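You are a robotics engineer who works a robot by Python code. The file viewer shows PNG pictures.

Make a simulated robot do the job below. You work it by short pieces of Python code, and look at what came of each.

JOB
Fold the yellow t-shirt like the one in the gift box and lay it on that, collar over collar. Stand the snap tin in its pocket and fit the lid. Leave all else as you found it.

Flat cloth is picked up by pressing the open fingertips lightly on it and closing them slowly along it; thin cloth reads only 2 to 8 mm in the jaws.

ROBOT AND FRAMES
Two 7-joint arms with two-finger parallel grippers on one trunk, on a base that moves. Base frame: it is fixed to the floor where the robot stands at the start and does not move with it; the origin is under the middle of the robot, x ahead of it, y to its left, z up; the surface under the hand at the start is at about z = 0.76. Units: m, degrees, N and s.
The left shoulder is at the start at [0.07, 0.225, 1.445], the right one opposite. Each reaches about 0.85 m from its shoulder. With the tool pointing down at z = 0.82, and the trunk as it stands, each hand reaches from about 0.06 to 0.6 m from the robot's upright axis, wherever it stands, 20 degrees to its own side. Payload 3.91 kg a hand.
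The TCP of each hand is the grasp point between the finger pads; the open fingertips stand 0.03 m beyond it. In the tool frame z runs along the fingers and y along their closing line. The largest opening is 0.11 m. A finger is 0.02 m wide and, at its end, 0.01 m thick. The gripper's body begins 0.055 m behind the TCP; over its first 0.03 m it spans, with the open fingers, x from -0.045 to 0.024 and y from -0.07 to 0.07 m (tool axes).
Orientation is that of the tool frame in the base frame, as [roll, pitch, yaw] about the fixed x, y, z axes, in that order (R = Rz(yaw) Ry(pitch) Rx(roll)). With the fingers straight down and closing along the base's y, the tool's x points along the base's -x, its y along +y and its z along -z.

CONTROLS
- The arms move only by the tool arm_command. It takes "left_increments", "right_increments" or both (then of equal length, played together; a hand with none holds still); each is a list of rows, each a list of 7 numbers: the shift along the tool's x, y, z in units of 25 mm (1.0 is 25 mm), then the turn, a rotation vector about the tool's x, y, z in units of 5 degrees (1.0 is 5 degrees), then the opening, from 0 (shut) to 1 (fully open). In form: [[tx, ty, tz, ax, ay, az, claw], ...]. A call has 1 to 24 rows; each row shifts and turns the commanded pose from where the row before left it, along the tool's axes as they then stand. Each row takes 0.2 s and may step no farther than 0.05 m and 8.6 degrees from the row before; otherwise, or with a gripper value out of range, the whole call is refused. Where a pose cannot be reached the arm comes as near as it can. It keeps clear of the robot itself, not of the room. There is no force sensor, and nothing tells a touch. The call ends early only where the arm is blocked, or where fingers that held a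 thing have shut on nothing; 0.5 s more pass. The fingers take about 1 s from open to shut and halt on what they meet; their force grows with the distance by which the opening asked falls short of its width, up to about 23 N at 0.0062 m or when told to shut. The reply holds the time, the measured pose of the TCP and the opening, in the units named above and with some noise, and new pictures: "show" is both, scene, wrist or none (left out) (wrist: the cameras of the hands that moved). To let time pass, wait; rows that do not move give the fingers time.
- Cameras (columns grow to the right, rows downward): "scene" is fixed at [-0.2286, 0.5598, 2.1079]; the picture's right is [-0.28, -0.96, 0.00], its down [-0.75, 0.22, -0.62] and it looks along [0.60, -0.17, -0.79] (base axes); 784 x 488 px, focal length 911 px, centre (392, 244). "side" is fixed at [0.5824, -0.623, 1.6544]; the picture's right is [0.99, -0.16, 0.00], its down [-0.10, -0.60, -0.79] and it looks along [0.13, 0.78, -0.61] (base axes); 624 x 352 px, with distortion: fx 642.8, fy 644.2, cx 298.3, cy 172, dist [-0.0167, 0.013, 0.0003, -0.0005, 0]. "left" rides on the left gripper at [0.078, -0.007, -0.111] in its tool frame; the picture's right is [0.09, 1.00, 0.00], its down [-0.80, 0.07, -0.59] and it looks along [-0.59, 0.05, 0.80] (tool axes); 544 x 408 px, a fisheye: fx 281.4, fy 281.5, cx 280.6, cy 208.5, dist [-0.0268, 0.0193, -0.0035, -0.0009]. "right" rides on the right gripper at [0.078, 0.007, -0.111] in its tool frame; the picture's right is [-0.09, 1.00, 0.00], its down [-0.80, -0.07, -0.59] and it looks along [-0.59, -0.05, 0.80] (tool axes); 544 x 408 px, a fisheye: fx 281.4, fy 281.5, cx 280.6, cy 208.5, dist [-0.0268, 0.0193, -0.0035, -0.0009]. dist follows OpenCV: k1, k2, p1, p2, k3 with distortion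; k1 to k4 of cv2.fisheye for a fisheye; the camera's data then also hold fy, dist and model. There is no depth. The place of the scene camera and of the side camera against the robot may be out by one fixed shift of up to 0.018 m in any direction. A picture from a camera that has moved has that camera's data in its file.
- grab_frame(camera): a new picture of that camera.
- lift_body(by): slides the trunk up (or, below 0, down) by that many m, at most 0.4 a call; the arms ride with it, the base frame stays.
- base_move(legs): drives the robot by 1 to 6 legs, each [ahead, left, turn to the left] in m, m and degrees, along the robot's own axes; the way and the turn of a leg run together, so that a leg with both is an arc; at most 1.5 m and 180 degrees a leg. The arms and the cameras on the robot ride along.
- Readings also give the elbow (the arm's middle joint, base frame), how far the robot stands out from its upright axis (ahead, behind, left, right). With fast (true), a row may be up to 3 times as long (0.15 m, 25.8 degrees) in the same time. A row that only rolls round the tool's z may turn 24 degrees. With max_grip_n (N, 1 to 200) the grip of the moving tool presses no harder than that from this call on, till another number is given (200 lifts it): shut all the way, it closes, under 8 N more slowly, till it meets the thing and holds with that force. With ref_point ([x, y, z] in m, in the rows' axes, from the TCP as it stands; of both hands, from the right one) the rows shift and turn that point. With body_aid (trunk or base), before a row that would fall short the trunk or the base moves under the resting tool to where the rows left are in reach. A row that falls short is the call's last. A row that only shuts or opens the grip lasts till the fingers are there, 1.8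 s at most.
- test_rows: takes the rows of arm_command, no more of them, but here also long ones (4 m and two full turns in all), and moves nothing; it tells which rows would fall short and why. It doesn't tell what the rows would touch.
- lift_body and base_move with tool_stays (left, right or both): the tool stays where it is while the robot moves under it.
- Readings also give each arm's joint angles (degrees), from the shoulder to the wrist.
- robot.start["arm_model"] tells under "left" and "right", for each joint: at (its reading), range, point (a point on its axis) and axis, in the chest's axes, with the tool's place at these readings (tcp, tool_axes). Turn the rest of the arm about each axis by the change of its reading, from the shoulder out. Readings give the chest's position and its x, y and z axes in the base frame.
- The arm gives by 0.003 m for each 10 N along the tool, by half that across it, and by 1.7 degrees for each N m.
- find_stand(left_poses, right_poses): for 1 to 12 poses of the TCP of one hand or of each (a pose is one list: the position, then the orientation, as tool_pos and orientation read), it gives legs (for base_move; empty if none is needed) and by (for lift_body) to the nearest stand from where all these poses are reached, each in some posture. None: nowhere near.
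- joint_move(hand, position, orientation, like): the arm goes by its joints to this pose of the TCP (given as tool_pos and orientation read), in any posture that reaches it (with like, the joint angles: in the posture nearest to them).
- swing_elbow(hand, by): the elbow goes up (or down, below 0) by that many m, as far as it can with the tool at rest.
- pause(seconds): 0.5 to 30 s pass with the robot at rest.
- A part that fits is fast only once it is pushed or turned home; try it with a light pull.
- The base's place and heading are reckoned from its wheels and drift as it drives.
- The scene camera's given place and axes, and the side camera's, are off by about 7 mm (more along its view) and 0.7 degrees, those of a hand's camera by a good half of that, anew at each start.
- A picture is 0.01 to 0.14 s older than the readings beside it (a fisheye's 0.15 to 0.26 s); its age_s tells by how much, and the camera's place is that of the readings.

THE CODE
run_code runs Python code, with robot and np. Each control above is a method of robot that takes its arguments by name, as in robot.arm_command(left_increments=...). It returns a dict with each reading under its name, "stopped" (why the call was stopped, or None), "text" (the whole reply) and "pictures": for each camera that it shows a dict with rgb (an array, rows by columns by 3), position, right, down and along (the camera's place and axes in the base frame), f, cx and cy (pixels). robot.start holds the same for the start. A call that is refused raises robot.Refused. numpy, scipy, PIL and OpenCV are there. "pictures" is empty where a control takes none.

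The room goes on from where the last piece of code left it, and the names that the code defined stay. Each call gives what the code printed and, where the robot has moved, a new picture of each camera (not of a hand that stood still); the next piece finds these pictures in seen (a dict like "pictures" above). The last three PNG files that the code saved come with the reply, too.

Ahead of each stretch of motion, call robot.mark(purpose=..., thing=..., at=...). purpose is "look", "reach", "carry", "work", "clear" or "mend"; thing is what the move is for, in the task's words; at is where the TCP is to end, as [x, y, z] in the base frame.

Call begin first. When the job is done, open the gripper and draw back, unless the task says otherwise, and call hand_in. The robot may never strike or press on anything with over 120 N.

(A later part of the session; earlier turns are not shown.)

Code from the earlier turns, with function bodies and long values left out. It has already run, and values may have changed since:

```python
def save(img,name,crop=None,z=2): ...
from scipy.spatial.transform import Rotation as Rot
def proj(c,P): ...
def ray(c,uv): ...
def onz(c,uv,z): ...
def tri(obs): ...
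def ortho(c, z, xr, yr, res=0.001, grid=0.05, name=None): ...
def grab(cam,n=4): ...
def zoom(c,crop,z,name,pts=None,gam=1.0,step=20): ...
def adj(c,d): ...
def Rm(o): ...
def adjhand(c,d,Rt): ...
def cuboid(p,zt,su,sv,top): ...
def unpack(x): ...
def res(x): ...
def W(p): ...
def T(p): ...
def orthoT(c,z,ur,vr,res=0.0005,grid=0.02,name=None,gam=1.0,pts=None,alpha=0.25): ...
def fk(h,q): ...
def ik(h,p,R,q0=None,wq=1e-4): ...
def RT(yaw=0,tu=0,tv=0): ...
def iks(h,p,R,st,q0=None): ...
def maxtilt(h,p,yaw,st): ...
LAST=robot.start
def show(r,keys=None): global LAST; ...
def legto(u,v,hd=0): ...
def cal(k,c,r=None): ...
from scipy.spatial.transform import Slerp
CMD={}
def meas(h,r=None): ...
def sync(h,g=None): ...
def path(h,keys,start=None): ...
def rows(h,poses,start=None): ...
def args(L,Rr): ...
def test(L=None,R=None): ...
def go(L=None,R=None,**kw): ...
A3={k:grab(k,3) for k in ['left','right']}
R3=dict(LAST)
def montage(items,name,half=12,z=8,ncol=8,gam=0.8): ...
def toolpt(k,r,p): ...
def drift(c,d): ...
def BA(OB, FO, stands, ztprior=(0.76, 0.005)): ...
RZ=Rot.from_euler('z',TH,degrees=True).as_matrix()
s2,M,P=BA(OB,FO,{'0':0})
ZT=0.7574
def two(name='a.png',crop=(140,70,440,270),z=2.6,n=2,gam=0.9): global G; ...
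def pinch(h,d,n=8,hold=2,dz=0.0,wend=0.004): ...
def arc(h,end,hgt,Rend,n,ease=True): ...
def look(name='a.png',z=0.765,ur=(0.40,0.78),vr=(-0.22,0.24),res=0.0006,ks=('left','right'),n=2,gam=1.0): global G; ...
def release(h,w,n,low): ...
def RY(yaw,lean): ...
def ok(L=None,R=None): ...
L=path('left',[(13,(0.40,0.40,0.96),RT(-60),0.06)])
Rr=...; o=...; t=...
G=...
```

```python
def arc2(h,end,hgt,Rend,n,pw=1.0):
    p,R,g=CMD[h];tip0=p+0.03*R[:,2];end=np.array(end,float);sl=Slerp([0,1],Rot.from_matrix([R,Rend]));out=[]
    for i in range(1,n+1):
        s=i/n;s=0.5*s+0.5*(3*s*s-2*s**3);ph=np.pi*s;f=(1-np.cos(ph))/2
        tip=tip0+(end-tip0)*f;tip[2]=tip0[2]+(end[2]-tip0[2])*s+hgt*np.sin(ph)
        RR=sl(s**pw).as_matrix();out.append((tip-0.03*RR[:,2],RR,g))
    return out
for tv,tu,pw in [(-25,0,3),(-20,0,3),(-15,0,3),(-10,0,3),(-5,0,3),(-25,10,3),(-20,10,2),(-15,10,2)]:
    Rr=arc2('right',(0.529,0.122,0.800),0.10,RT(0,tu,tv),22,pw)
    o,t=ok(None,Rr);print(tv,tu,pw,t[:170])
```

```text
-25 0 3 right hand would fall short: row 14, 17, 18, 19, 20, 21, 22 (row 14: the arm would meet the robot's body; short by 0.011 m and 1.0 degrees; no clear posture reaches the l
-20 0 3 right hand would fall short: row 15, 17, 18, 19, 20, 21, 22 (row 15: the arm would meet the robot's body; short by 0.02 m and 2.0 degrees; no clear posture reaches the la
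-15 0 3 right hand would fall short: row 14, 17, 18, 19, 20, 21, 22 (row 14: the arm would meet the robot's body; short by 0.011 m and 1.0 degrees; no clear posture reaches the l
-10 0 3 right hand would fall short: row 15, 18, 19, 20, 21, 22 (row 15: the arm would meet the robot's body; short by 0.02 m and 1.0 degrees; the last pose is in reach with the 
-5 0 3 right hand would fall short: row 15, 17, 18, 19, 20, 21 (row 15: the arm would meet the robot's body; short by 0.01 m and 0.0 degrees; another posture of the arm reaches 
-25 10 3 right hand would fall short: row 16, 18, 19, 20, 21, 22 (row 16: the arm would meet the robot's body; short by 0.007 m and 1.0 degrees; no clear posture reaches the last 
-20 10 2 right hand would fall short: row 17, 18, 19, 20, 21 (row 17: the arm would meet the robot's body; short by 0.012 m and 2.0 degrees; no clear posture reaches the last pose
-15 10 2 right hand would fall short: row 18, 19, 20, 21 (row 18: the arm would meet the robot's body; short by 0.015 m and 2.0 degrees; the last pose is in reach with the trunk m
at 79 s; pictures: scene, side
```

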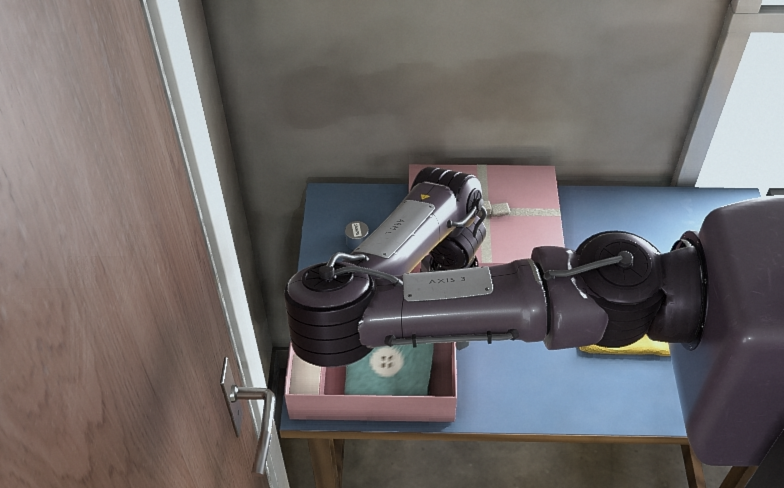

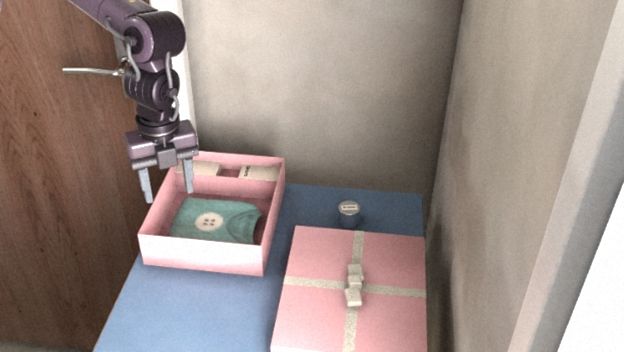

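```python
def pose6(p,R): return [float(x) for x in np.r_[W(p),Rot.from_matrix(RZ@R).as_euler('xyz',degrees=True)]]
def stand(Lp=None,Rp=None):
    a={}
    if Lp:a['left_poses']=[pose6(*x[:2]) for x in Lp]
    if Rp:a['right_poses']=[pose6(*x[:2]) for x in Rp]
    r=robot.find_stand(**a);print(r['text'][:300]);return r
for tv in(-20,-30,-40):
    Rr=arc2('right',(0.529,0.122,0.800),0.10,RT(0,0,tv),22,2)
    stand(None,[Rr[i] for i in(0,6,10,13,15,17,19,21)])
Lp=[((0.28,0.29,0.77),RT(-90,90)),((0.5,0.5,0.82),RT(-90,-30)),((0.40,0.5,0.98),RT(-90,0))]
stand(Lp);stand(Lp+[((0.709,0.563,0.80),RT(-90,0)),((0.733,0.327,0.855),RT(-90,0))])
Gl=cal('left',grab('left',3));zoom(Gl,(0,20,260,260),5,'a.png',gam=0.55)
```

```text
legs: [[0.0, 0.15, 0.0]]
by: 0.0
legs: [[0.075, 0.15, 0.0]]
by: 0.0
legs: [[0.0, 0.225, 0.0]]
by: 0.0
legs: []
by: -0.1
legs: [[0.0, 0.075, 0.0], [0.0, 0.0, -15.0]]
by: -0.1
at 79 s; pictures: scene, side, a.png
```

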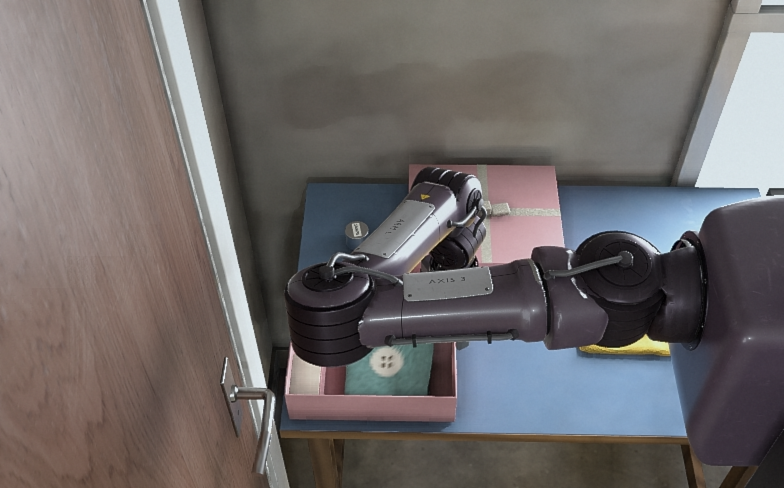

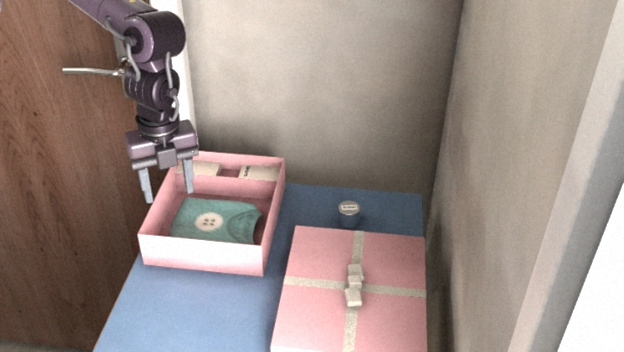

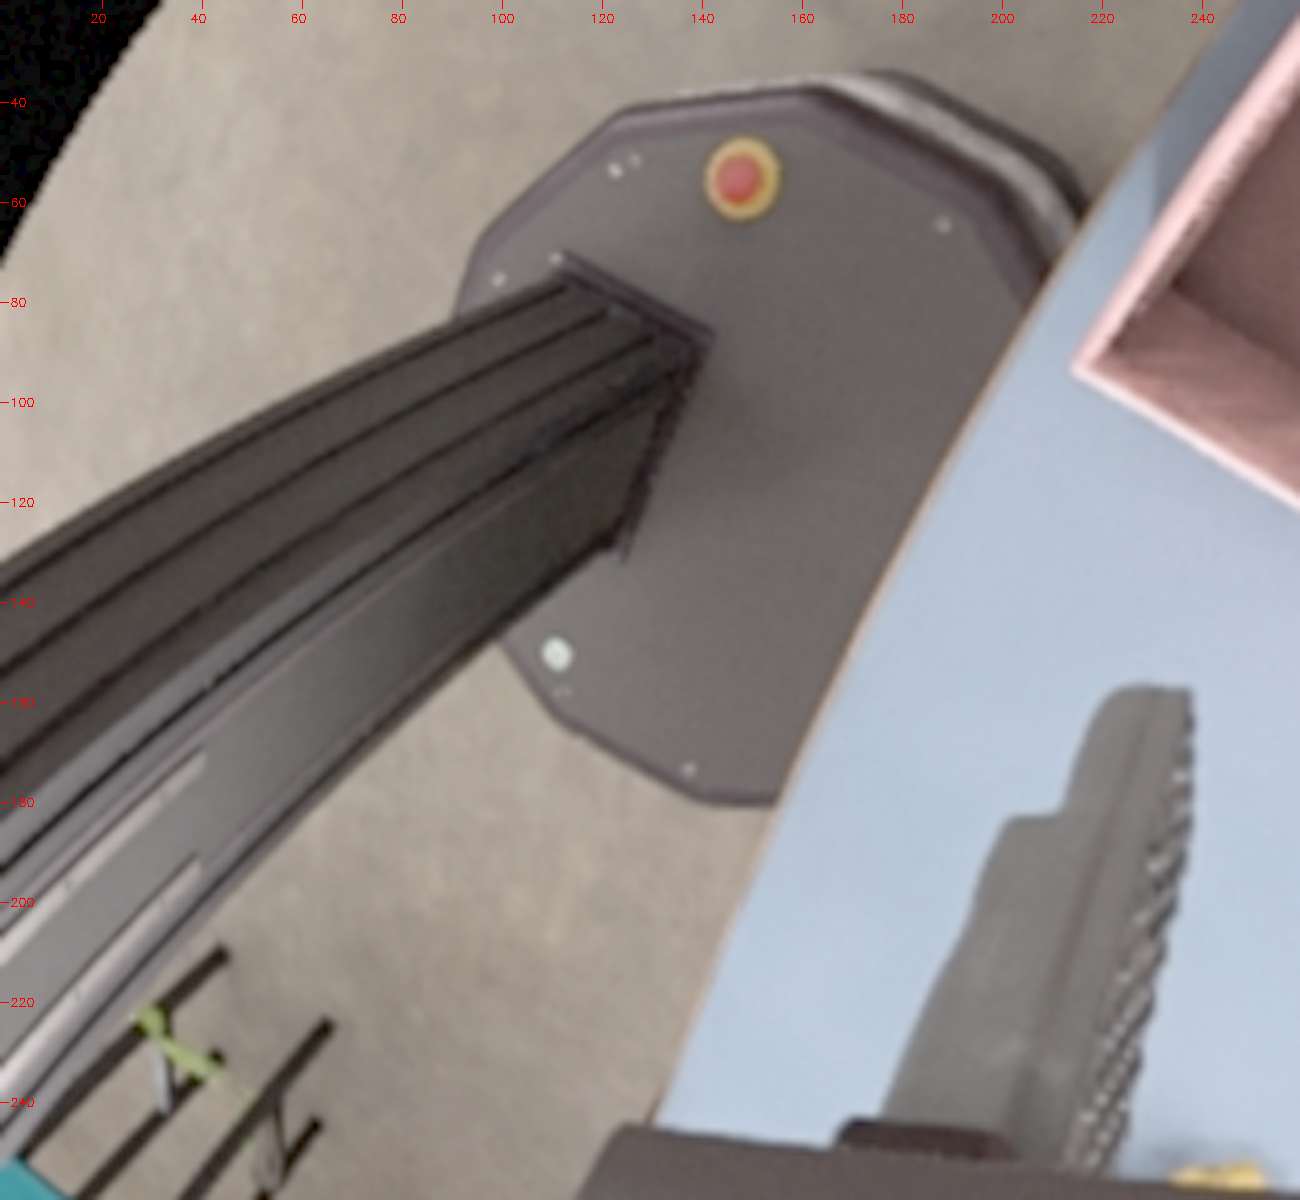

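```python
c3=cal('left',A3['left'],R3);c3r=cal('right',A3['right'],R3)
zoom(c3,(60,0,260,200),5,'a.png',gam=0.5)
for z in(0.1,0.15,0.2,0.25):
    print(z,[np.round(T(onz(Gl,uv,z))[:2]-[0.119,0.019],3) for uv in[(113,73),(140,88),(124,129),(147.5,55)]],np.round(T(onz(c3,(159,17),z))[:2]-[0.119,0.019],3))
```

```text
0.1 [array([-0.242,  0.01 ]), array([-0.107,  0.008]), array([-0.107, -0.184]), array([-0.135,  0.135])] [-0.145  0.193]
0.15 [array([-0.218,  0.032]), array([-0.09,  0.03]), array([-0.089, -0.151]), array([-0.116,  0.151])] [-0.123  0.19 ]
0.2 [array([-0.193,  0.054]), array([-0.072,  0.053]), array([-0.072, -0.119]), array([-0.097,  0.167])] [-0.102  0.187]
0.25 [array([-0.169,  0.077]), array([-0.055,  0.075]), array([-0.055, -0.086]), array([-0.078,  0.183])] [-0.08   0.184]
at 79 s; pictures: a.png
```

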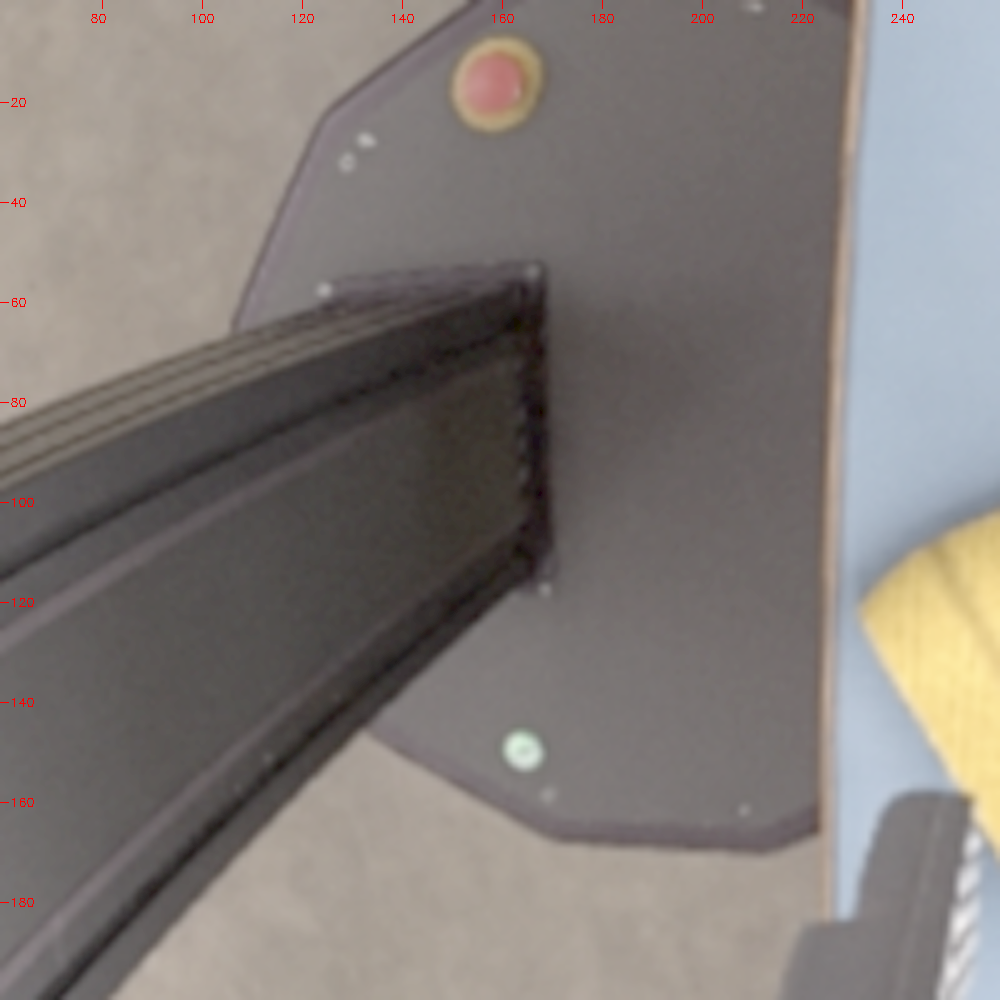

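```python
robot.mark(purpose='clear',thing='left elbow, away from the door',at=W(CMD['left'][0]).tolist())
r=robot.swing_elbow(hand='left',by=-0.28);show(r);print(r['text'][:300])
```

```text
t=80.6 stopped=None
 left T=[0.3994 0.3996 0.9585] w=0.0605 z=[-0.    -0.006 -1.   ] x=[-0.498  0.867 -0.005] q=[ 130.  105. -145.  128.  -83.  -17.   56.] el=[0.15 0.54 1.26]
 right T=[ 0.5353 -0.1391  0.7934] w=0.0087 z=[ 0.002  0.103 -0.995] x=[-1.     0.003 -0.002] q=[ -5.  -7.  -8.  93.  34. -87. -26.] el=[ 0.18 -0.17  1.02]
 base [0.119 0.019] hd -0.2 chest [0.123 0.02  1.315] out [0.46, 0.26, 0.59, 0.28]
time_s: 80.6
left_tool_pos: [0.502, 0.2593, 0.9585]
left_orientation: [-179.8, 0.3, 102.2]
left_grip_width: 0.0605
left_joint angles: [130.4, 105.3, -145.2, 127.5, -83.3, -17.2, 55.9]
left_elbow: [0.304, 0.465, 1.258]
left hand out of reach, approached as far as the arm can: row 1
right_tool_pos: [0
at 81 s; pictures: scene, side
```

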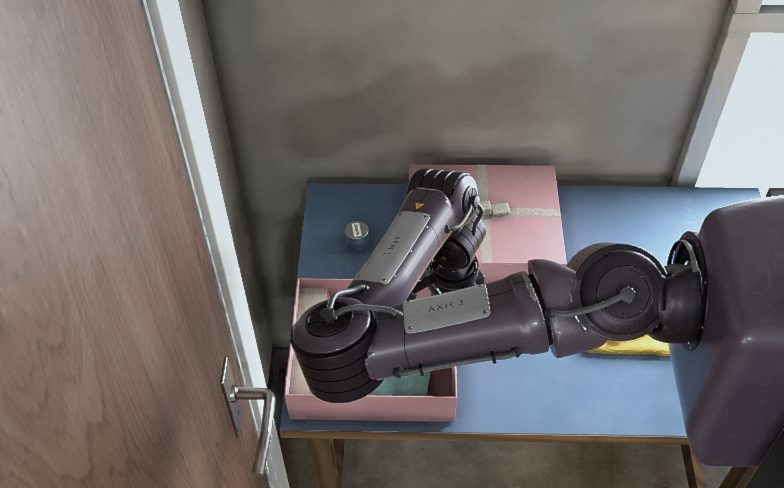

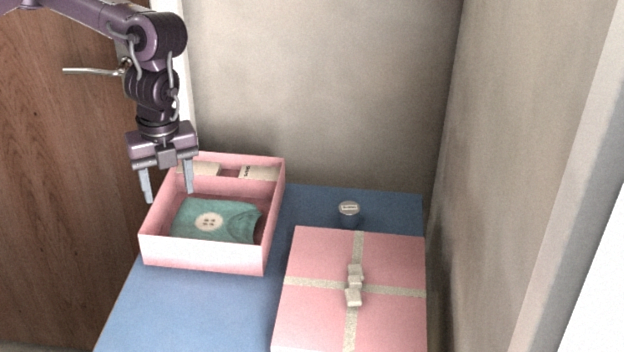

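```python
def chestT(r=None):
    r=r or LAST;return T(r['chest position']),RZ.T@np.array(r['chest axes']).T
def fkT(h,q):
    c,Rc=chestT();p,R,pts=fk(h,q);return Rc@p+c,Rc@R,pts@Rc.T+c
def ikT(h,p,R,q0):
    c,Rc=chestT();return ik(h,Rc.T@(np.array(p)-c),Rc.T@R,q0)
q0=np.array(LAST['left_joint angles']);print(fkT('left',q0)[0])
for p,R in [((0.45,0.25,0.95),RT(-60,15)),((0.48,0.22,0.94),RT(-60,10)),((0.42,0.22,0.95),RT(-70,25))]:
    q1,e=ikT('left',p,R,[0,5,-5,110,0,-95,-50]);print(p,np.round(q1),e)
    for s in np.linspace(0,1,7):
        pp,RR,pts=fkT('left',q0+(q1-q0)*s);print('   ',np.round(pp,2),'el',np.round(pts[3],2),'wr',np.round(pts[5],2),np.round(RR[:,2],1))
```

```text
[0.3963 0.3981 0.9602]
(0.45, 0.25, 0.95) [-31.  -2.   2. 138.  -1. -92. -62.] 7.526369713570695e-06
    [0.4  0.4  0.96] el [0.15 0.54 1.26] wr [0.4  0.4  1.15] [ 0. -0. -1.]
    [0.49 0.39 0.99] el [0.22 0.54 1.31] wr [0.43 0.35 1.17] [ 0.3  0.2 -0.9]
    [0.55 0.24 1.  ] el [0.31 0.52 1.28] wr [0.45 0.24 1.16] [ 0.5 -0.  -0.8]
    [0.55 0.07 1.04] el [0.35 0.47 1.19] wr [0.43 0.13 1.17] [ 0.7 -0.3 -0.7]
    [0.55 0.01 1.11] el [0.3  0.4  1.08] wr [0.42 0.09 1.21] [ 0.7 -0.4 -0.5]
    [0.57 0.1  1.08] el [0.19 0.32 1.02] wr [0.43 0.14 1.21] [ 0.7 -0.2 -0.7]
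    [0.45 0.25 0.95] el [0.05 0.23 1.05] wr [0.4  0.25 1.13] [ 0.3  0.  -1. ]
(0.48, 0.22, 0.94) [-20.   3.  -5. 130.  -0. -99. -54.] 3.171092247919756e-06
    [0.4  0.4  0.96] el [0.15 0.54 1.26] wr [0.4  0.4  1.15] [ 0. -0. -1.]
    [0.5  0.4  0.99] el [0.22 0.54 1.31] wr [0.44 0.36 1.17] [ 0.3  0.2 -0.9]
    [0.58 0.27 1.01] el [0.3  0.52 1.29] wr [0.46 0.26 1.16] [ 0.6  0.1 -0.8]
    [0.59 0.11 1.04] el [0.35 0.47 1.21] wr [0.45 0.15 1.16] [ 0.7 -0.2 -0.7]
    [0.59 0.05 1.08] el [0.32 0.41 1.11] wr [0.44 0.09 1.19] [ 0.8 -0.2 -0.6]
    [0.59 0.11 1.06] el [0.23 0.34 1.03] wr [0.46 0.12 1.2 ] [ 0.7 -0.1 -0.7]
    [0.48 0.22 0.94] el [0.1  0.26 1.03] wr [0.45 0.22 1.13] [ 0.2  0.  -1. ]
(0.42, 0.22, 0.95) [ -34.    9.  -26.  142.   72.  -71. -121.] 0.00025211080656940626
    [0.4  0.4  0.96] el [0.15 0.54 1.26] wr [0.4  0.4  1.15] [ 0. -0. -1.]
    [0.49 0.35 0.97] el [0.21 0.54 1.31] wr [0.43 0.35 1.15] [ 0.3  0.  -0.9]
    [0.53 0.19 0.98] el [0.29 0.52 1.28] wr [0.43 0.24 1.13] [ 0.5 -0.3 -0.8]
    [0.52 0.03 1.04] el [0.32 0.48 1.2 ] wr [0.4  0.14 1.14] [ 0.6 -0.6 -0.5]
    [ 0.53 -0.    1.11] el [0.28 0.43 1.09] wr [0.39 0.1  1.18] [ 0.8 -0.5 -0.4]
    [0.54 0.09 1.07] el [0.17 0.36 1.04] wr [0.39 0.14 1.18] [ 0.8 -0.2 -0.6]
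    [0.42 0.22 0.95] el [0.04 0.28 1.06] wr [0.34 0.22 1.12] [ 0.4  0.  -0.9]
at 81 s; pictures: none, as the robot has not moved
```

```python
p,R=(0.47,0.225,0.94),RT(-60,10);q1,e=ikT('left',p,R,[0,5,-5,110,0,-95,-50]);P6=pose6(p,R)
robot.mark(purpose='clear',thing='left arm, away from the door',at=P6[:3])
r=robot.joint_move(hand='left',position=P6[:3],orientation=P6[3:],like=[float(x) for x in q1]);show(r)
CMD['left']=[np.array(p),R,0.06]
if r['left_elbow'] and T(r['left_elbow'])[1]<0.35:
    Rr=path('right',[(4,CMD['right'][0]+[0,0.004,0.03],RT(0,0,4),None)])
    robot.mark(purpose='work',thing='fold the yellow t-shirt in half',at=W([0.529,0.137,0.826]).tolist())
    r=go(None,Rr)
    r=robot.base_move(legs=[[0.0,0.21,0.0]],tool_stays='right');show(r);print(r['text'][:500])
```

```text
t=86.3 stopped=None
 left T=[0.4693 0.2243 0.9396] w=0.0605 z=[ 0.172  0.003 -0.985] x=[-0.494  0.866 -0.084] q=[-24.   2.  -4. 132.  -2. -98. -53.] el=[0.09 0.25 1.03]
 right T=[ 0.5352 -0.1393  0.7932] w=0.0087 z=[ 0.002  0.105 -0.995] x=[-1.     0.003 -0.002] q=[ -5.  -7.  -8.  92.  36. -87. -28.] el=[ 0.19 -0.17  1.02]
 base [0.119 0.019] hd -0.2 chest [0.122 0.018 1.316] out [0.46, 0.26, 0.3, 0.29]
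t=87.7 stopped=None
 left T=[0.47  0.224 0.94 ] w=0.0605 z=[ 0.174  0.004 -0.985] x=[-0.494  0.866 -0.084] q=[-24.   2.  -4. 132.  -2. -98. -53.] el=[0.09 0.25 1.03]
 right T=[ 0.5341 -0.135   0.8207] w=0.0044 z=[ 0.     0.066 -0.998] x=[-1.     0.003  0.   ] q=[ -4.  -1. -16.  97.  39. -92. -23.] el=[ 0.19 -0.2   1.02]
 base [0.119 0.019] hd -0.2 chest [0.123 0.018 1.316] out [0.46, 0.26, 0.3, 0.28]
  err right [-0.9  0.  -0.3] mm [-0.2  0.  -0.2]
t=92.4 stopped=None
 left T=[0.4685 0.4343 0.94  ] w=0.0605 z=[ 0.174  0.004 -0.985] x=[-0.492  0.866 -0.084] q=[-24.   2.  -4. 132.  -2. -98. -53.] el=[0.09 0.46 1.03]
 right T=[ 0.5329 -0.1342  0.8208] w=0.0044 z=[ 0.     0.068 -0.998] x=[-1.     0.003 -0.   ] q=[  0.  -2.  20.  93.  26. -94. -46.] el=[0.21 0.01 1.02]
 base [0.117 0.225] hd 0.0 chest [0.122 0.228 1.316] out [0.47, 0.26, 0.3, 0.43]
time_s: 92.4
left_tool_pos: [0.5784, 0.2713, 0.94]
left_orientation: [171.2, 4.8, 101.9]
left_grip_width: 0.0605
left_joint angles: [-23.7, 2.4, -3.8, 132.2, -2.5, -98.3, -53.1]
left_elbow: [0.224, 0.416, 1.033]
right_tool_pos: [0.4669, -0.2899, 0.8208]
right_orientation: [176.1, 0.0, 162.1]
right_grip_width: 0.0044
right_joint angles: [0.5, -1.8, 20.3, 92.8, 25.7, -94.2, -45.7]
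right_elbow: [0.202, -0.058, 1.016]
trunk travel left (down, up): [-0.811, 0.129]
robot x, y, heading: [0.1798, 0.1791
at 92 s; pictures: scene, right, left, side
```

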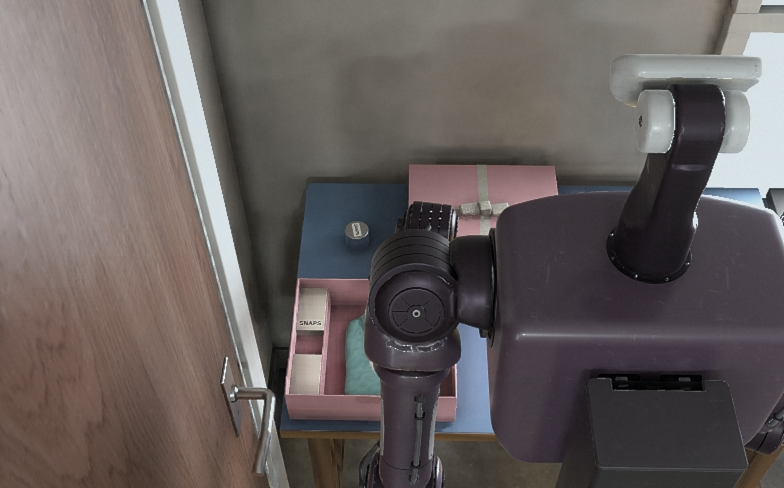

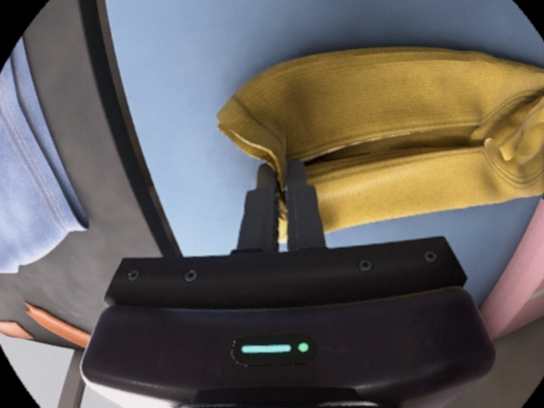

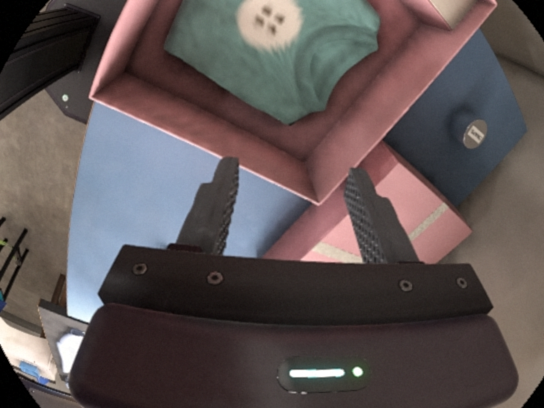

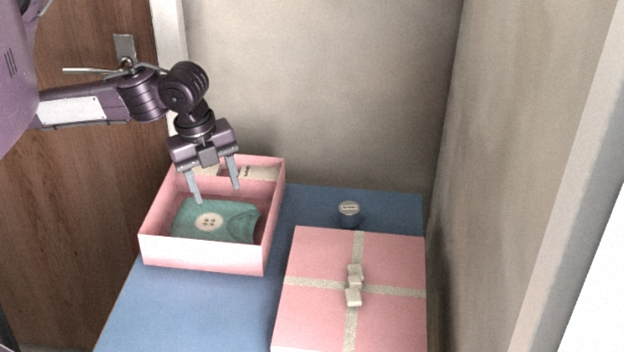

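```python
A4={k:grab(k,4) for k in('left','right')};R4=dict(LAST);G={k:cal(k,A4[k]) for k in A4}
zoom(G['right'],(190,30,544,270),4.3,'a.png',gam=0.85)
orthoT(G['right'],0.766,(0.42,0.66),(-0.24,0.22),res=0.0004,name='b.png')
pts=[proj(G['left'],cuboid(M['box'],ZT,a,b,1)) for a,b in[(-1,-1),(1,-1),(1,1)]]+[proj(G['left'],cuboid(M['lid'],ZT,a,b,1)) for a,b in[(-1,1),(1,1)]]+[proj(G['left'],P[k]) for k in('tin','btn')]
zoom(G['left'],(60,0,544,270),3.2,'c.png',pts=pts,gam=0.8)
```

```text
at 92 s; pictures: a.png, b.png, c.png
```

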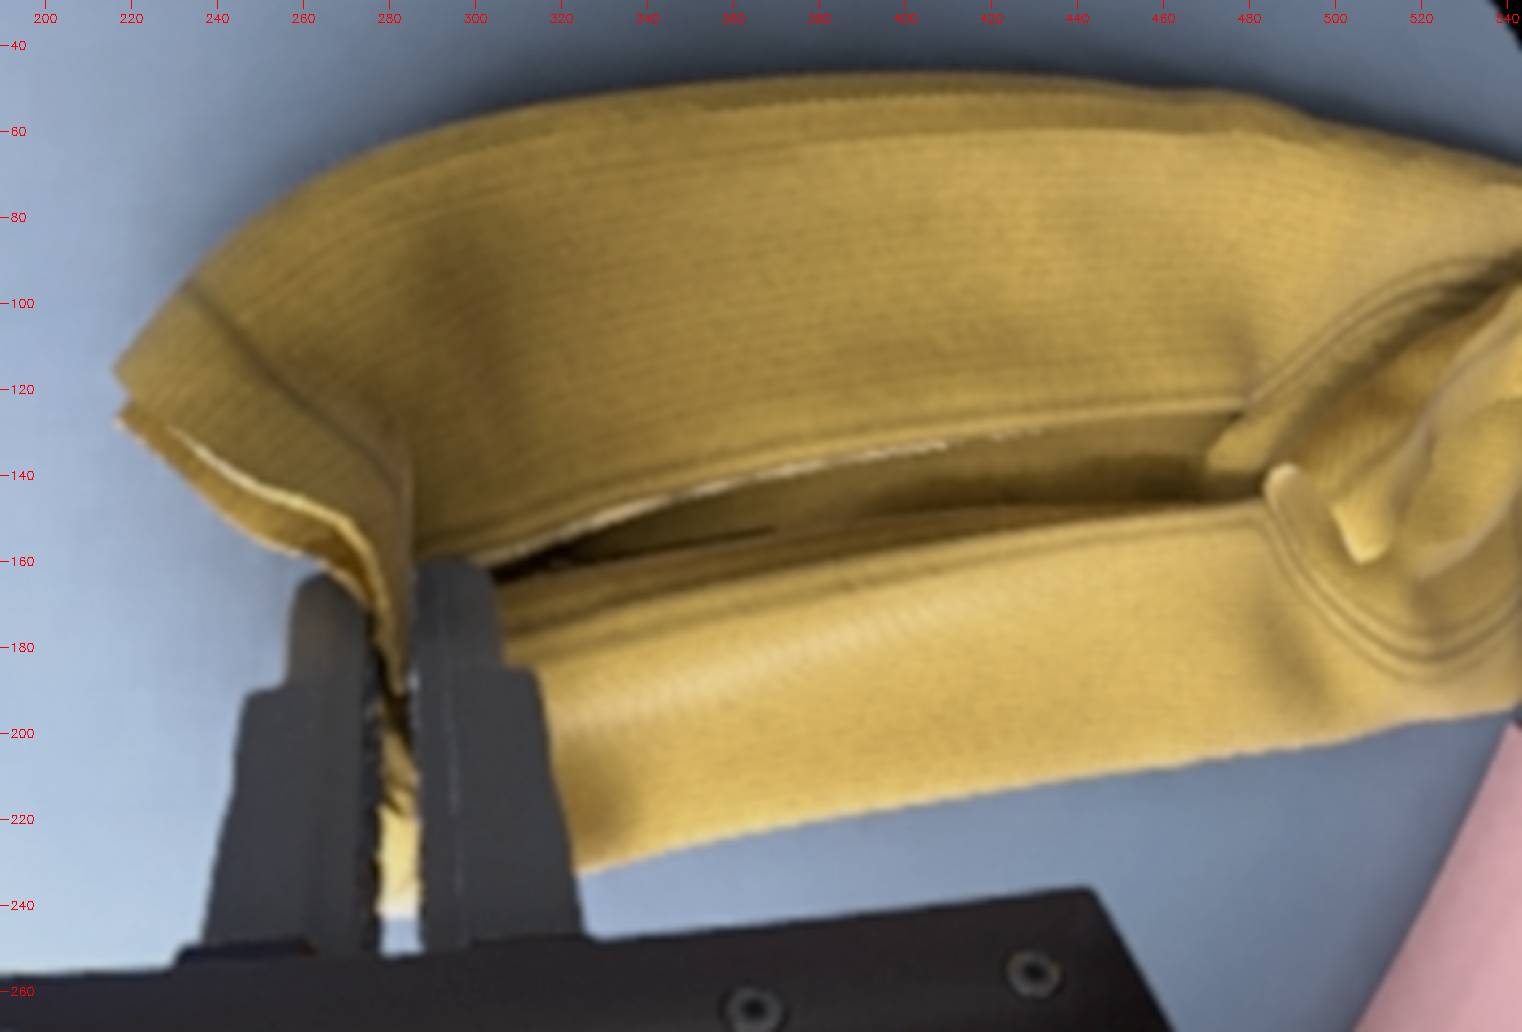

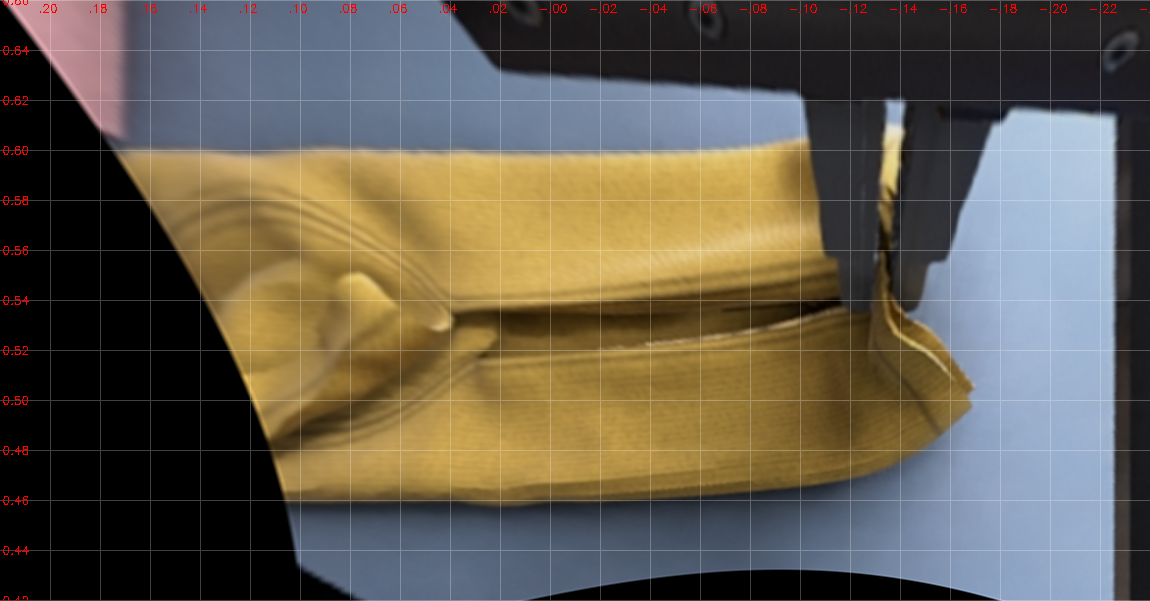

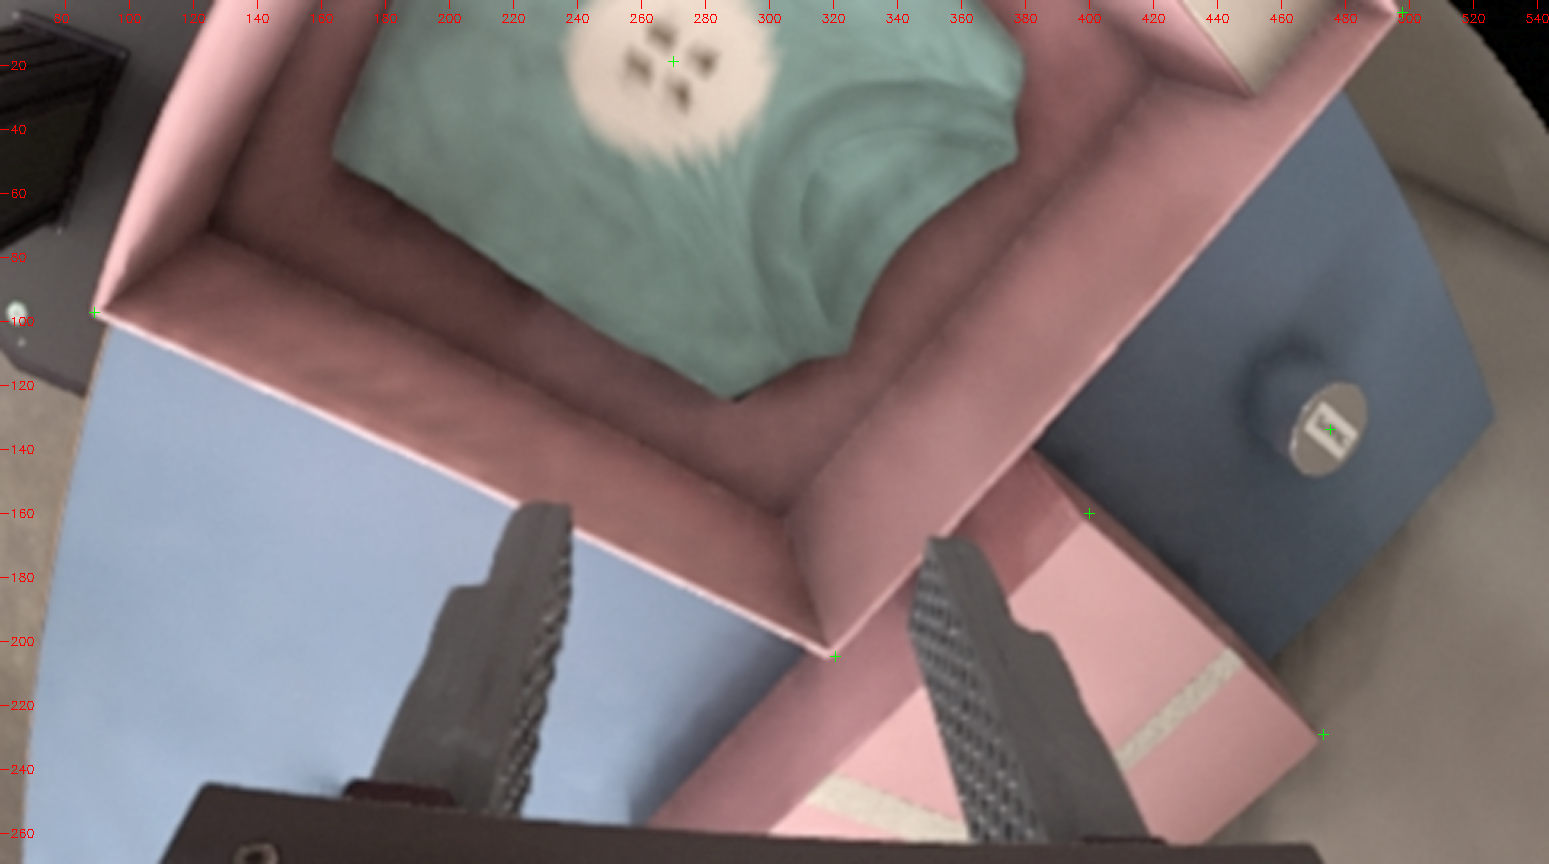

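```python
sync('left',0.06);CMD['right'][0]=meas('right')[0];CMD['right'][1]=meas('right')[1]
def arc3(h,end,hgt,Rend,n,ph0,pw=1.5):
    p,R,g=CMD[h];tip0=p+0.03*R[:,2];end=np.array(end,float);sl=Slerp([0,1],Rot.from_matrix([R,Rend]));out=[];ph0=np.radians(ph0)
    for i in range(1,n+1):
        s=i/n;s=0.5*s+0.5*(3*s*s-2*s**3);ph=ph0+(np.pi-2*ph0)*s;f=(np.cos(ph0)-np.cos(ph))/(2*np.cos(ph0))
        tip=tip0+(end-tip0)*f;tip[2]=tip0[2]+(end[2]-tip0[2])*s+hgt*(np.sin(ph)-np.sin(ph0))/(1-np.sin(ph0))
        RR=sl(s**pw).as_matrix();out.append((tip-0.03*RR[:,2],RR,g))
    return out
for tv,pw in [(-40,2),(-35,2),(-30,2),(-30,3),(-25,3),(-20,3)]:
    Rr=arc3('right',(0.528,0.120,0.802),0.082,RT(0,0,tv),20,18,pw)
    o,t=ok(None,Rr);print(tv,pw,t[:200])
    if o:break
```

```text
-40 2 right hand would fall short: row 5, 6, 7, 8, 9, 10, 11, 12, 13, 14, 15, 16, 17, 18, 19, 20 (row 5: the arm would meet the robot's body; short by 0.007 m and 0.0 degrees; another posture of the arm rea
-35 2 right hand would fall short: row 5, 6, 7, 8, 9, 10, 11, 12, 13, 14, 15, 16, 17, 18, 19, 20 (row 5: the arm would meet the robot's body; short by 0.007 m and 0.0 degrees; another posture of the arm rea
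-30 2 right hand would fall short: row 5, 6, 7, 8, 9, 10, 11, 12, 13, 14, 15, 16, 17, 18 (row 5: the arm would meet the robot's body; short by 0.006 m and 0.0 degrees; another posture of the arm reaches the
-30 3 right hand would fall short: row 6, 7, 8, 9, 10, 11, 12, 13, 14, 15, 16, 17, 18, 19, 20 (row 6: the arm would meet the robot's body; short by 0.009 m and 0.0 degrees; another posture of the arm reache
-25 3 right hand would fall short: row 6, 7, 8, 9, 10, 11, 12, 13, 14, 15, 16, 17, 18, 19, 20 (row 6: the arm would meet the robot's body; short by 0.009 m and 0.0 degrees; another posture of the arm reache
-20 3 right hand would fall short: row 6, 7, 8, 9, 10, 11, 12, 13, 14, 15, 16, 17, 18, 19, 20 (row 6: the arm would meet the robot's body; short by 0.009 m and 0.0 degrees; another posture of the arm reache
at 92 s; pictures: scene, side
```

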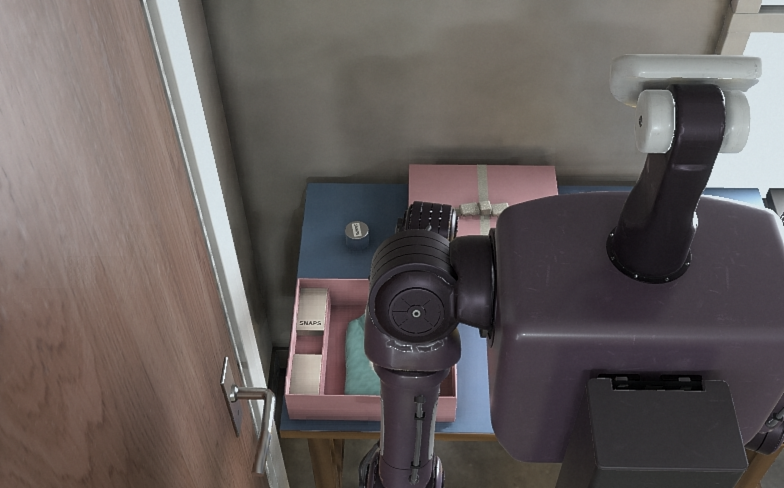

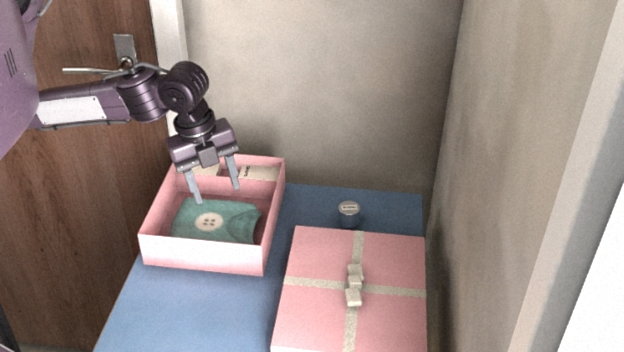

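```python
def arc4(h,end,hgt,n,ph0,rk):
    base=arc3(h,end,hgt,CMD[h][1],n,ph0);p,R,g=CMD[h]
    sl=Slerp([0]+[k[0] for k in rk],Rot.from_matrix([R]+[k[1] for k in rk]));out=[]
    for i,(pp,RR,gg) in enumerate(base):
        tip=pp+0.03*RR[:,2];Rn=sl(i+1).as_matrix();out.append((tip-0.03*Rn[:,2],Rn,g))
    return out
for rk in [[(4,(14,4)),(10,(20,0)),(20,(10,-30))],[(4,(14,4)),(10,(20,0)),(20,(5,-25))],[(3,(14,6)),(11,(20,0)),(20,(10,-20))],[(4,(10,0)),(11,(15,0)),(20,(5,-20))],[(4,(0,0)),(11,(0,0)),(20,(0,-20))],[(4,(0,8)),(11,(0,5)),(20,(0,-20))],[(4,(-5,0)),(11,(-5,-10)),(20,(0,-30))]]:
    Rr=arc4('right',(0.528,0.120,0.802),0.082,20,18,[(i,RT(0,*a)) for i,a in rk])
    o,t=ok(None,Rr);print(rk,t[:200])
```

```text
[(4, (14, 4)), (10, (20, 0)), (20, (10, -30))] right hand would fall short: row 4, 14 (row 4: the arm would meet the robot's body; short by 0.007 m and 2.0 degrees; another posture of the arm reaches the last pose; with body_aid the robot looks fo
[(4, (14, 4)), (10, (20, 0)), (20, (5, -25))] right hand would fall short: row 4, 13 (row 4: the arm would meet the robot's body; short by 0.007 m and 2.0 degrees; another posture of the arm reaches the last pose; with body_aid the robot looks fo
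[(3, (14, 6)), (11, (20, 0)), (20, (10, -20))] right hand would fall short: row 3, 16 (row 3: the arm would meet the robot's body; short by 0.006 m and 2.0 degrees; another posture of the arm reaches the last pose; with body_aid the robot looks fo
[(4, (10, 0)), (11, (15, 0)), (20, (5, -20))] every row is in reach
[(4, (0, 0)), (11, (0, 0)), (20, (0, -20))] right hand would fall short: row 6, 7, 8, 9, 10, 11, 12, 13, 14, 15, 16, 17, 18, 19, 20 (row 6: the arm would meet the robot's body; short by 0.017 m and 0.0 degrees; another posture of the arm reache
[(4, (0, 8)), (11, (0, 5)), (20, (0, -20))] right hand would fall short: row 6, 7, 8, 9, 10, 11, 12, 13, 14, 15, 16, 17, 18, 19, 20 (row 6: the arm would meet the robot's body; short by 0.009 m and 0.0 degrees; another posture of the arm reache
[(4, (-5, 0)), (11, (-5, -10)), (20, (0, -30))] right hand would fall short: row 4, 5, 6, 7, 8, 9, 10, 11, 12, 13, 14, 15 (row 4: the arm would meet the robot's body; short by 0.014 m and 1.0 degrees; another posture of the arm reaches the last pos
at 92 s; pictures: scene, side
```

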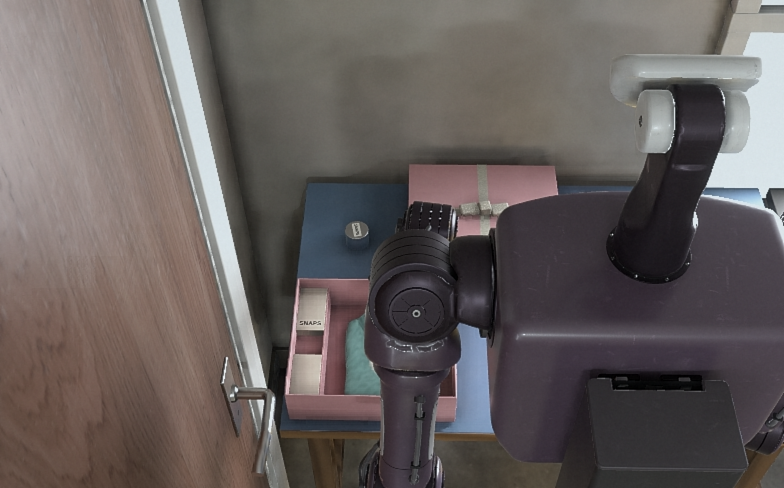

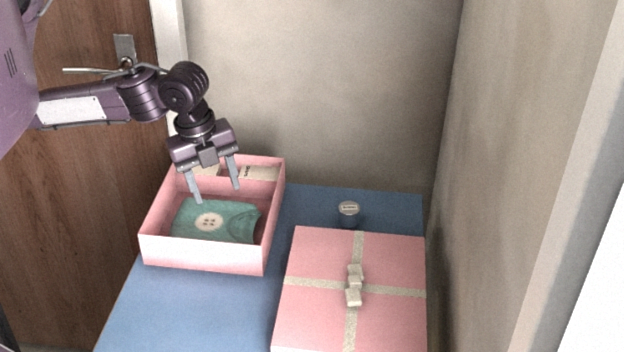

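```python
for rk in [[(4,(10,0)),(11,(15,-6)),(20,(5,-35))],[(4,(10,0)),(11,(15,-6)),(20,(5,-30))],[(4,(10,0)),(11,(15,0)),(20,(5,-30))],[(4,(10,0)),(11,(15,-4)),(20,(5,-25))],[(4,(10,0)),(11,(15,0)),(20,(5,-25))],[(4,(10,0)),(11,(15,0)),(20,(5,-20))]]:
    Rr=arc4('right',(0.528,0.120,0.802),0.082,20,18,[(i,RT(0,*a)) for i,a in rk])
    o,t=ok(None,Rr);print(rk,t[:160])
    if o:break
if o:
    robot.mark(purpose='work',thing='fold the yellow t-shirt in half',at=W(Rr[-1][0]).tolist())
    r=go(None,Rr)
    G={'right':cal('right',grab('right',3))};zoom(G['right'],(20,20,520,280),3,'a.png',gam=0.9)
    orthoT(G['right'],0.77,(0.42,0.66),(-0.10,0.26),res=0.0004,name='b.png')
```

```text
[(4, (10, 0)), (11, (15, -6)), (20, (5, -35))] every row is in reach
t=97.0 stopped=None
 left T=[0.4685 0.4346 0.9399] w=0.0605 z=[ 0.174  0.004 -0.985] x=[-0.492  0.866 -0.084] q=[-24.   2.  -4. 132.  -2. -98. -53.] el=[0.09 0.46 1.03]
 right T=[0.5252 0.1378 0.8261] w=0.0044 z=[ 0.088 -0.571 -0.816] x=[-0.996 -0.05  -0.071] q=[  26.   14.  -73.   82.   26. -110.   34.] el=[ 0.32 -0.05  1.05]
 base [0.117 0.225] hd 0.0 chest [0.122 0.229 1.316] out [0.45, 0.26, 0.3, 0.35]
  err right [-0.2  0.6 -0.4] mm [ 0.   -0.01  0.03]
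at 97 s; pictures: scene, right, side, a.png, b.png
```

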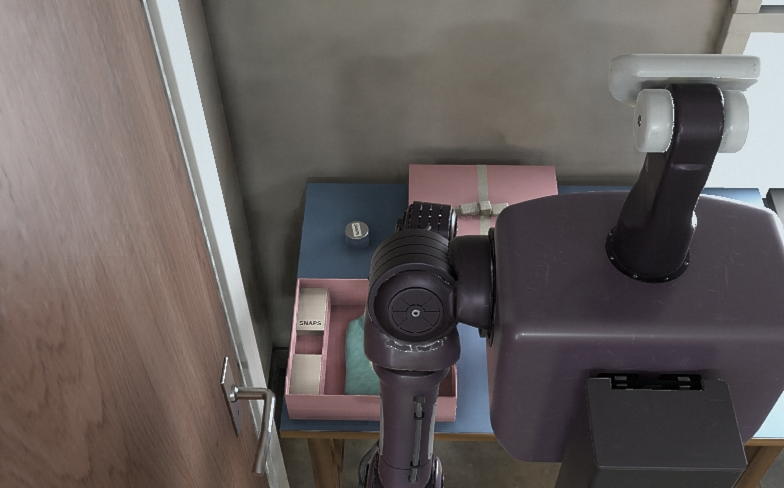

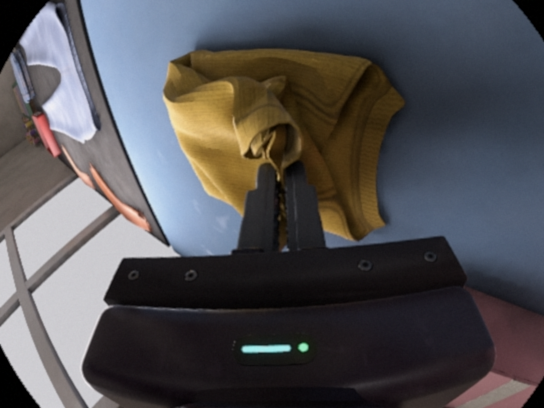

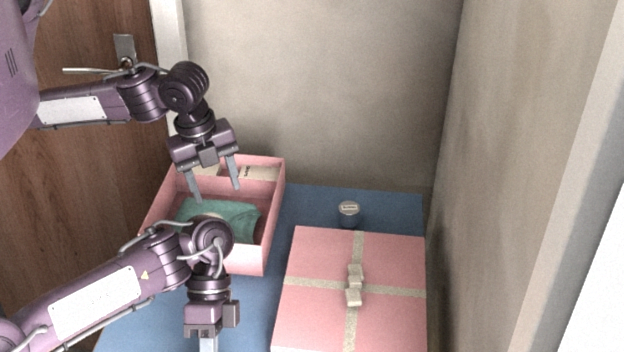

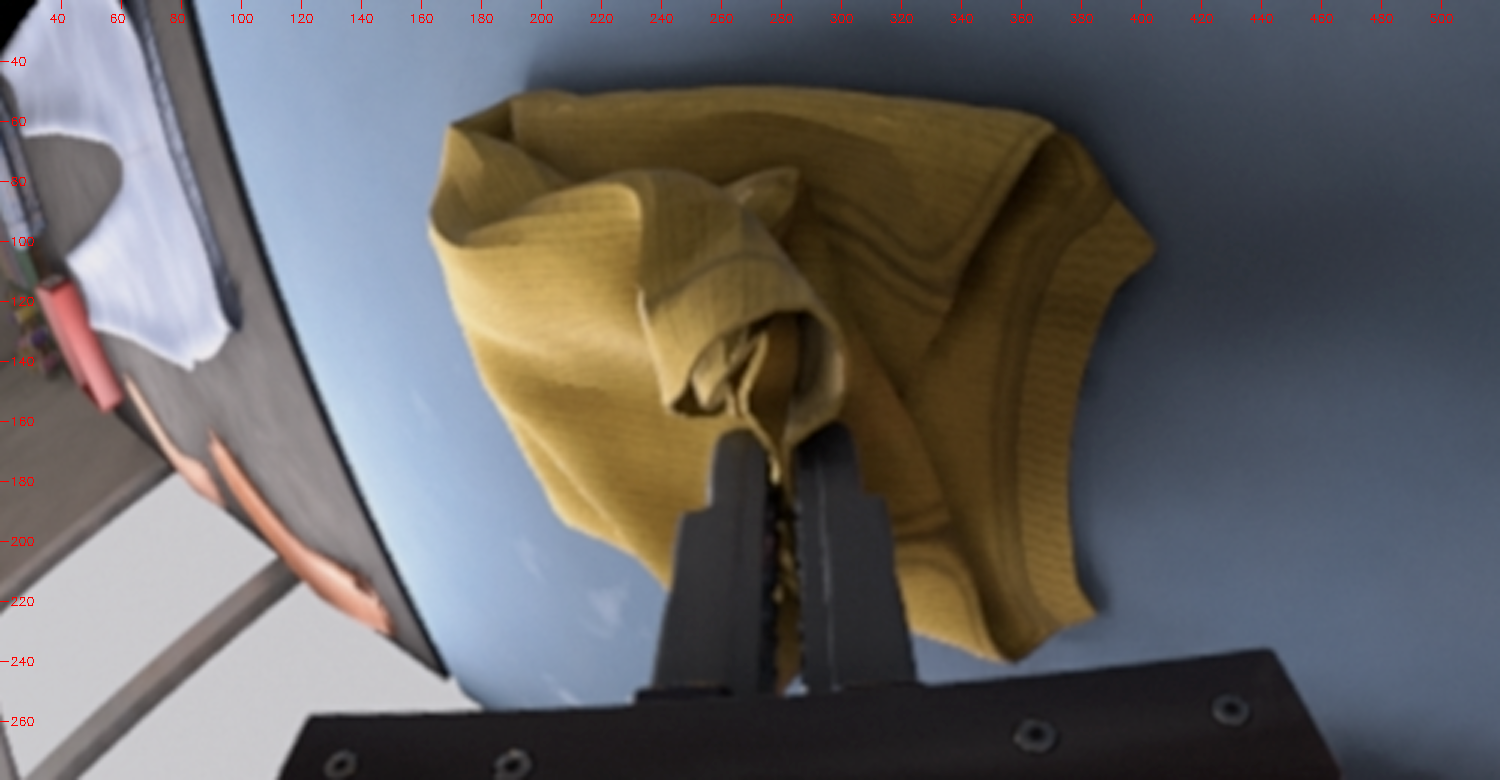

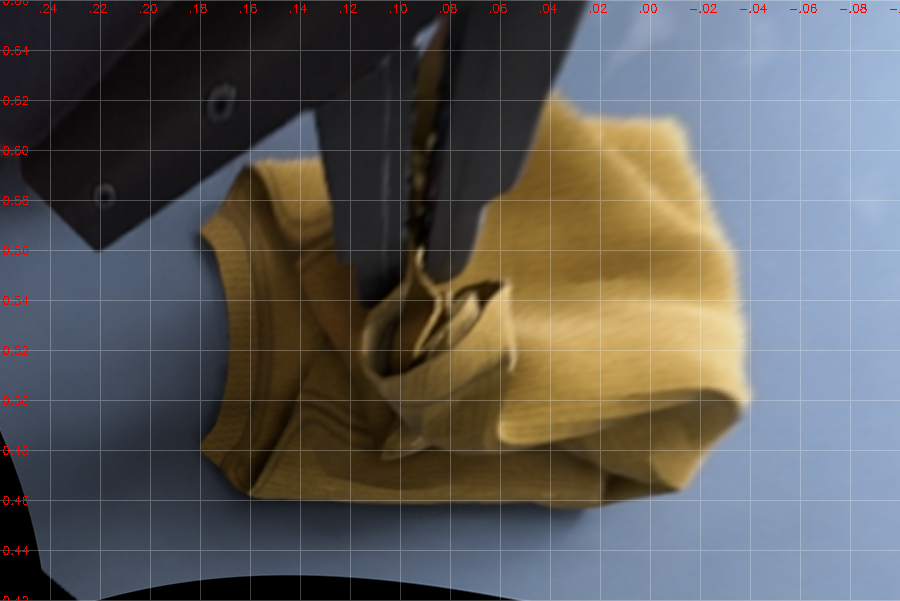

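```python
p,R,g=CMD['right']
Rr=path('right',[(3,p+[0,0.006,-0.010],RT(0,3,-35),None)])
sv=dict(CMD);CMD['right']=list(Rr[-1]);Rr+=release('right',0.03,3,(0,0,-1));CMD.update(sv);Rr+=[Rr[-1]]
q=Rr[-1][0]
Rr+=path('right',[(5,q+[0,0.035,0.018],RT(0,5,-24),None),(11,(0.50,0.14,0.89),RT(0,14,-5),0.03)],start=Rr[-1])
o,t=ok(None,Rr);print(t)
if o:
    robot.mark(purpose='clear',thing='hem of the yellow t-shirt',at=W(Rr[-1][0]).tolist())
    r=go(None,Rr)
    A5={'right':grab('right',4)};R5=dict(LAST);G={'right':cal('right',A5['right'])};zoom(G['right'],(90,40,420,280),4.5,'a.png',gam=0.8)
    orthoT(G['right'],0.77,(0.42,0.66),(-0.10,0.26),res=0.0004,name='b.png')
```

```text
every row is in reach
t=101.2 stopped=None
 left T=[0.4688 0.4343 0.9398] w=0.0605 z=[ 0.174  0.004 -0.985] x=[-0.494  0.866 -0.084] q=[-24.   2.  -4. 132.  -2. -98. -53.] el=[0.09 0.46 1.03]
 right T=[0.5001 0.14   0.8894] w=0.0304 z=[ 0.244 -0.086 -0.966] x=[-0.97  -0.019 -0.244] q=[  3.  23. -50. 114.  33. -94.  20.] el=[ 0.21 -0.1   1.03]
 base [0.117 0.225] hd 0.0 chest [0.122 0.228 1.316] out [0.41, 0.26, 0.3, 0.4]
  err right [ 0.1 -0.  -0.6] mm [-0.04 -0.16 -0.16]
at 101 s; pictures: scene, right, side, a.png, b.png
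```

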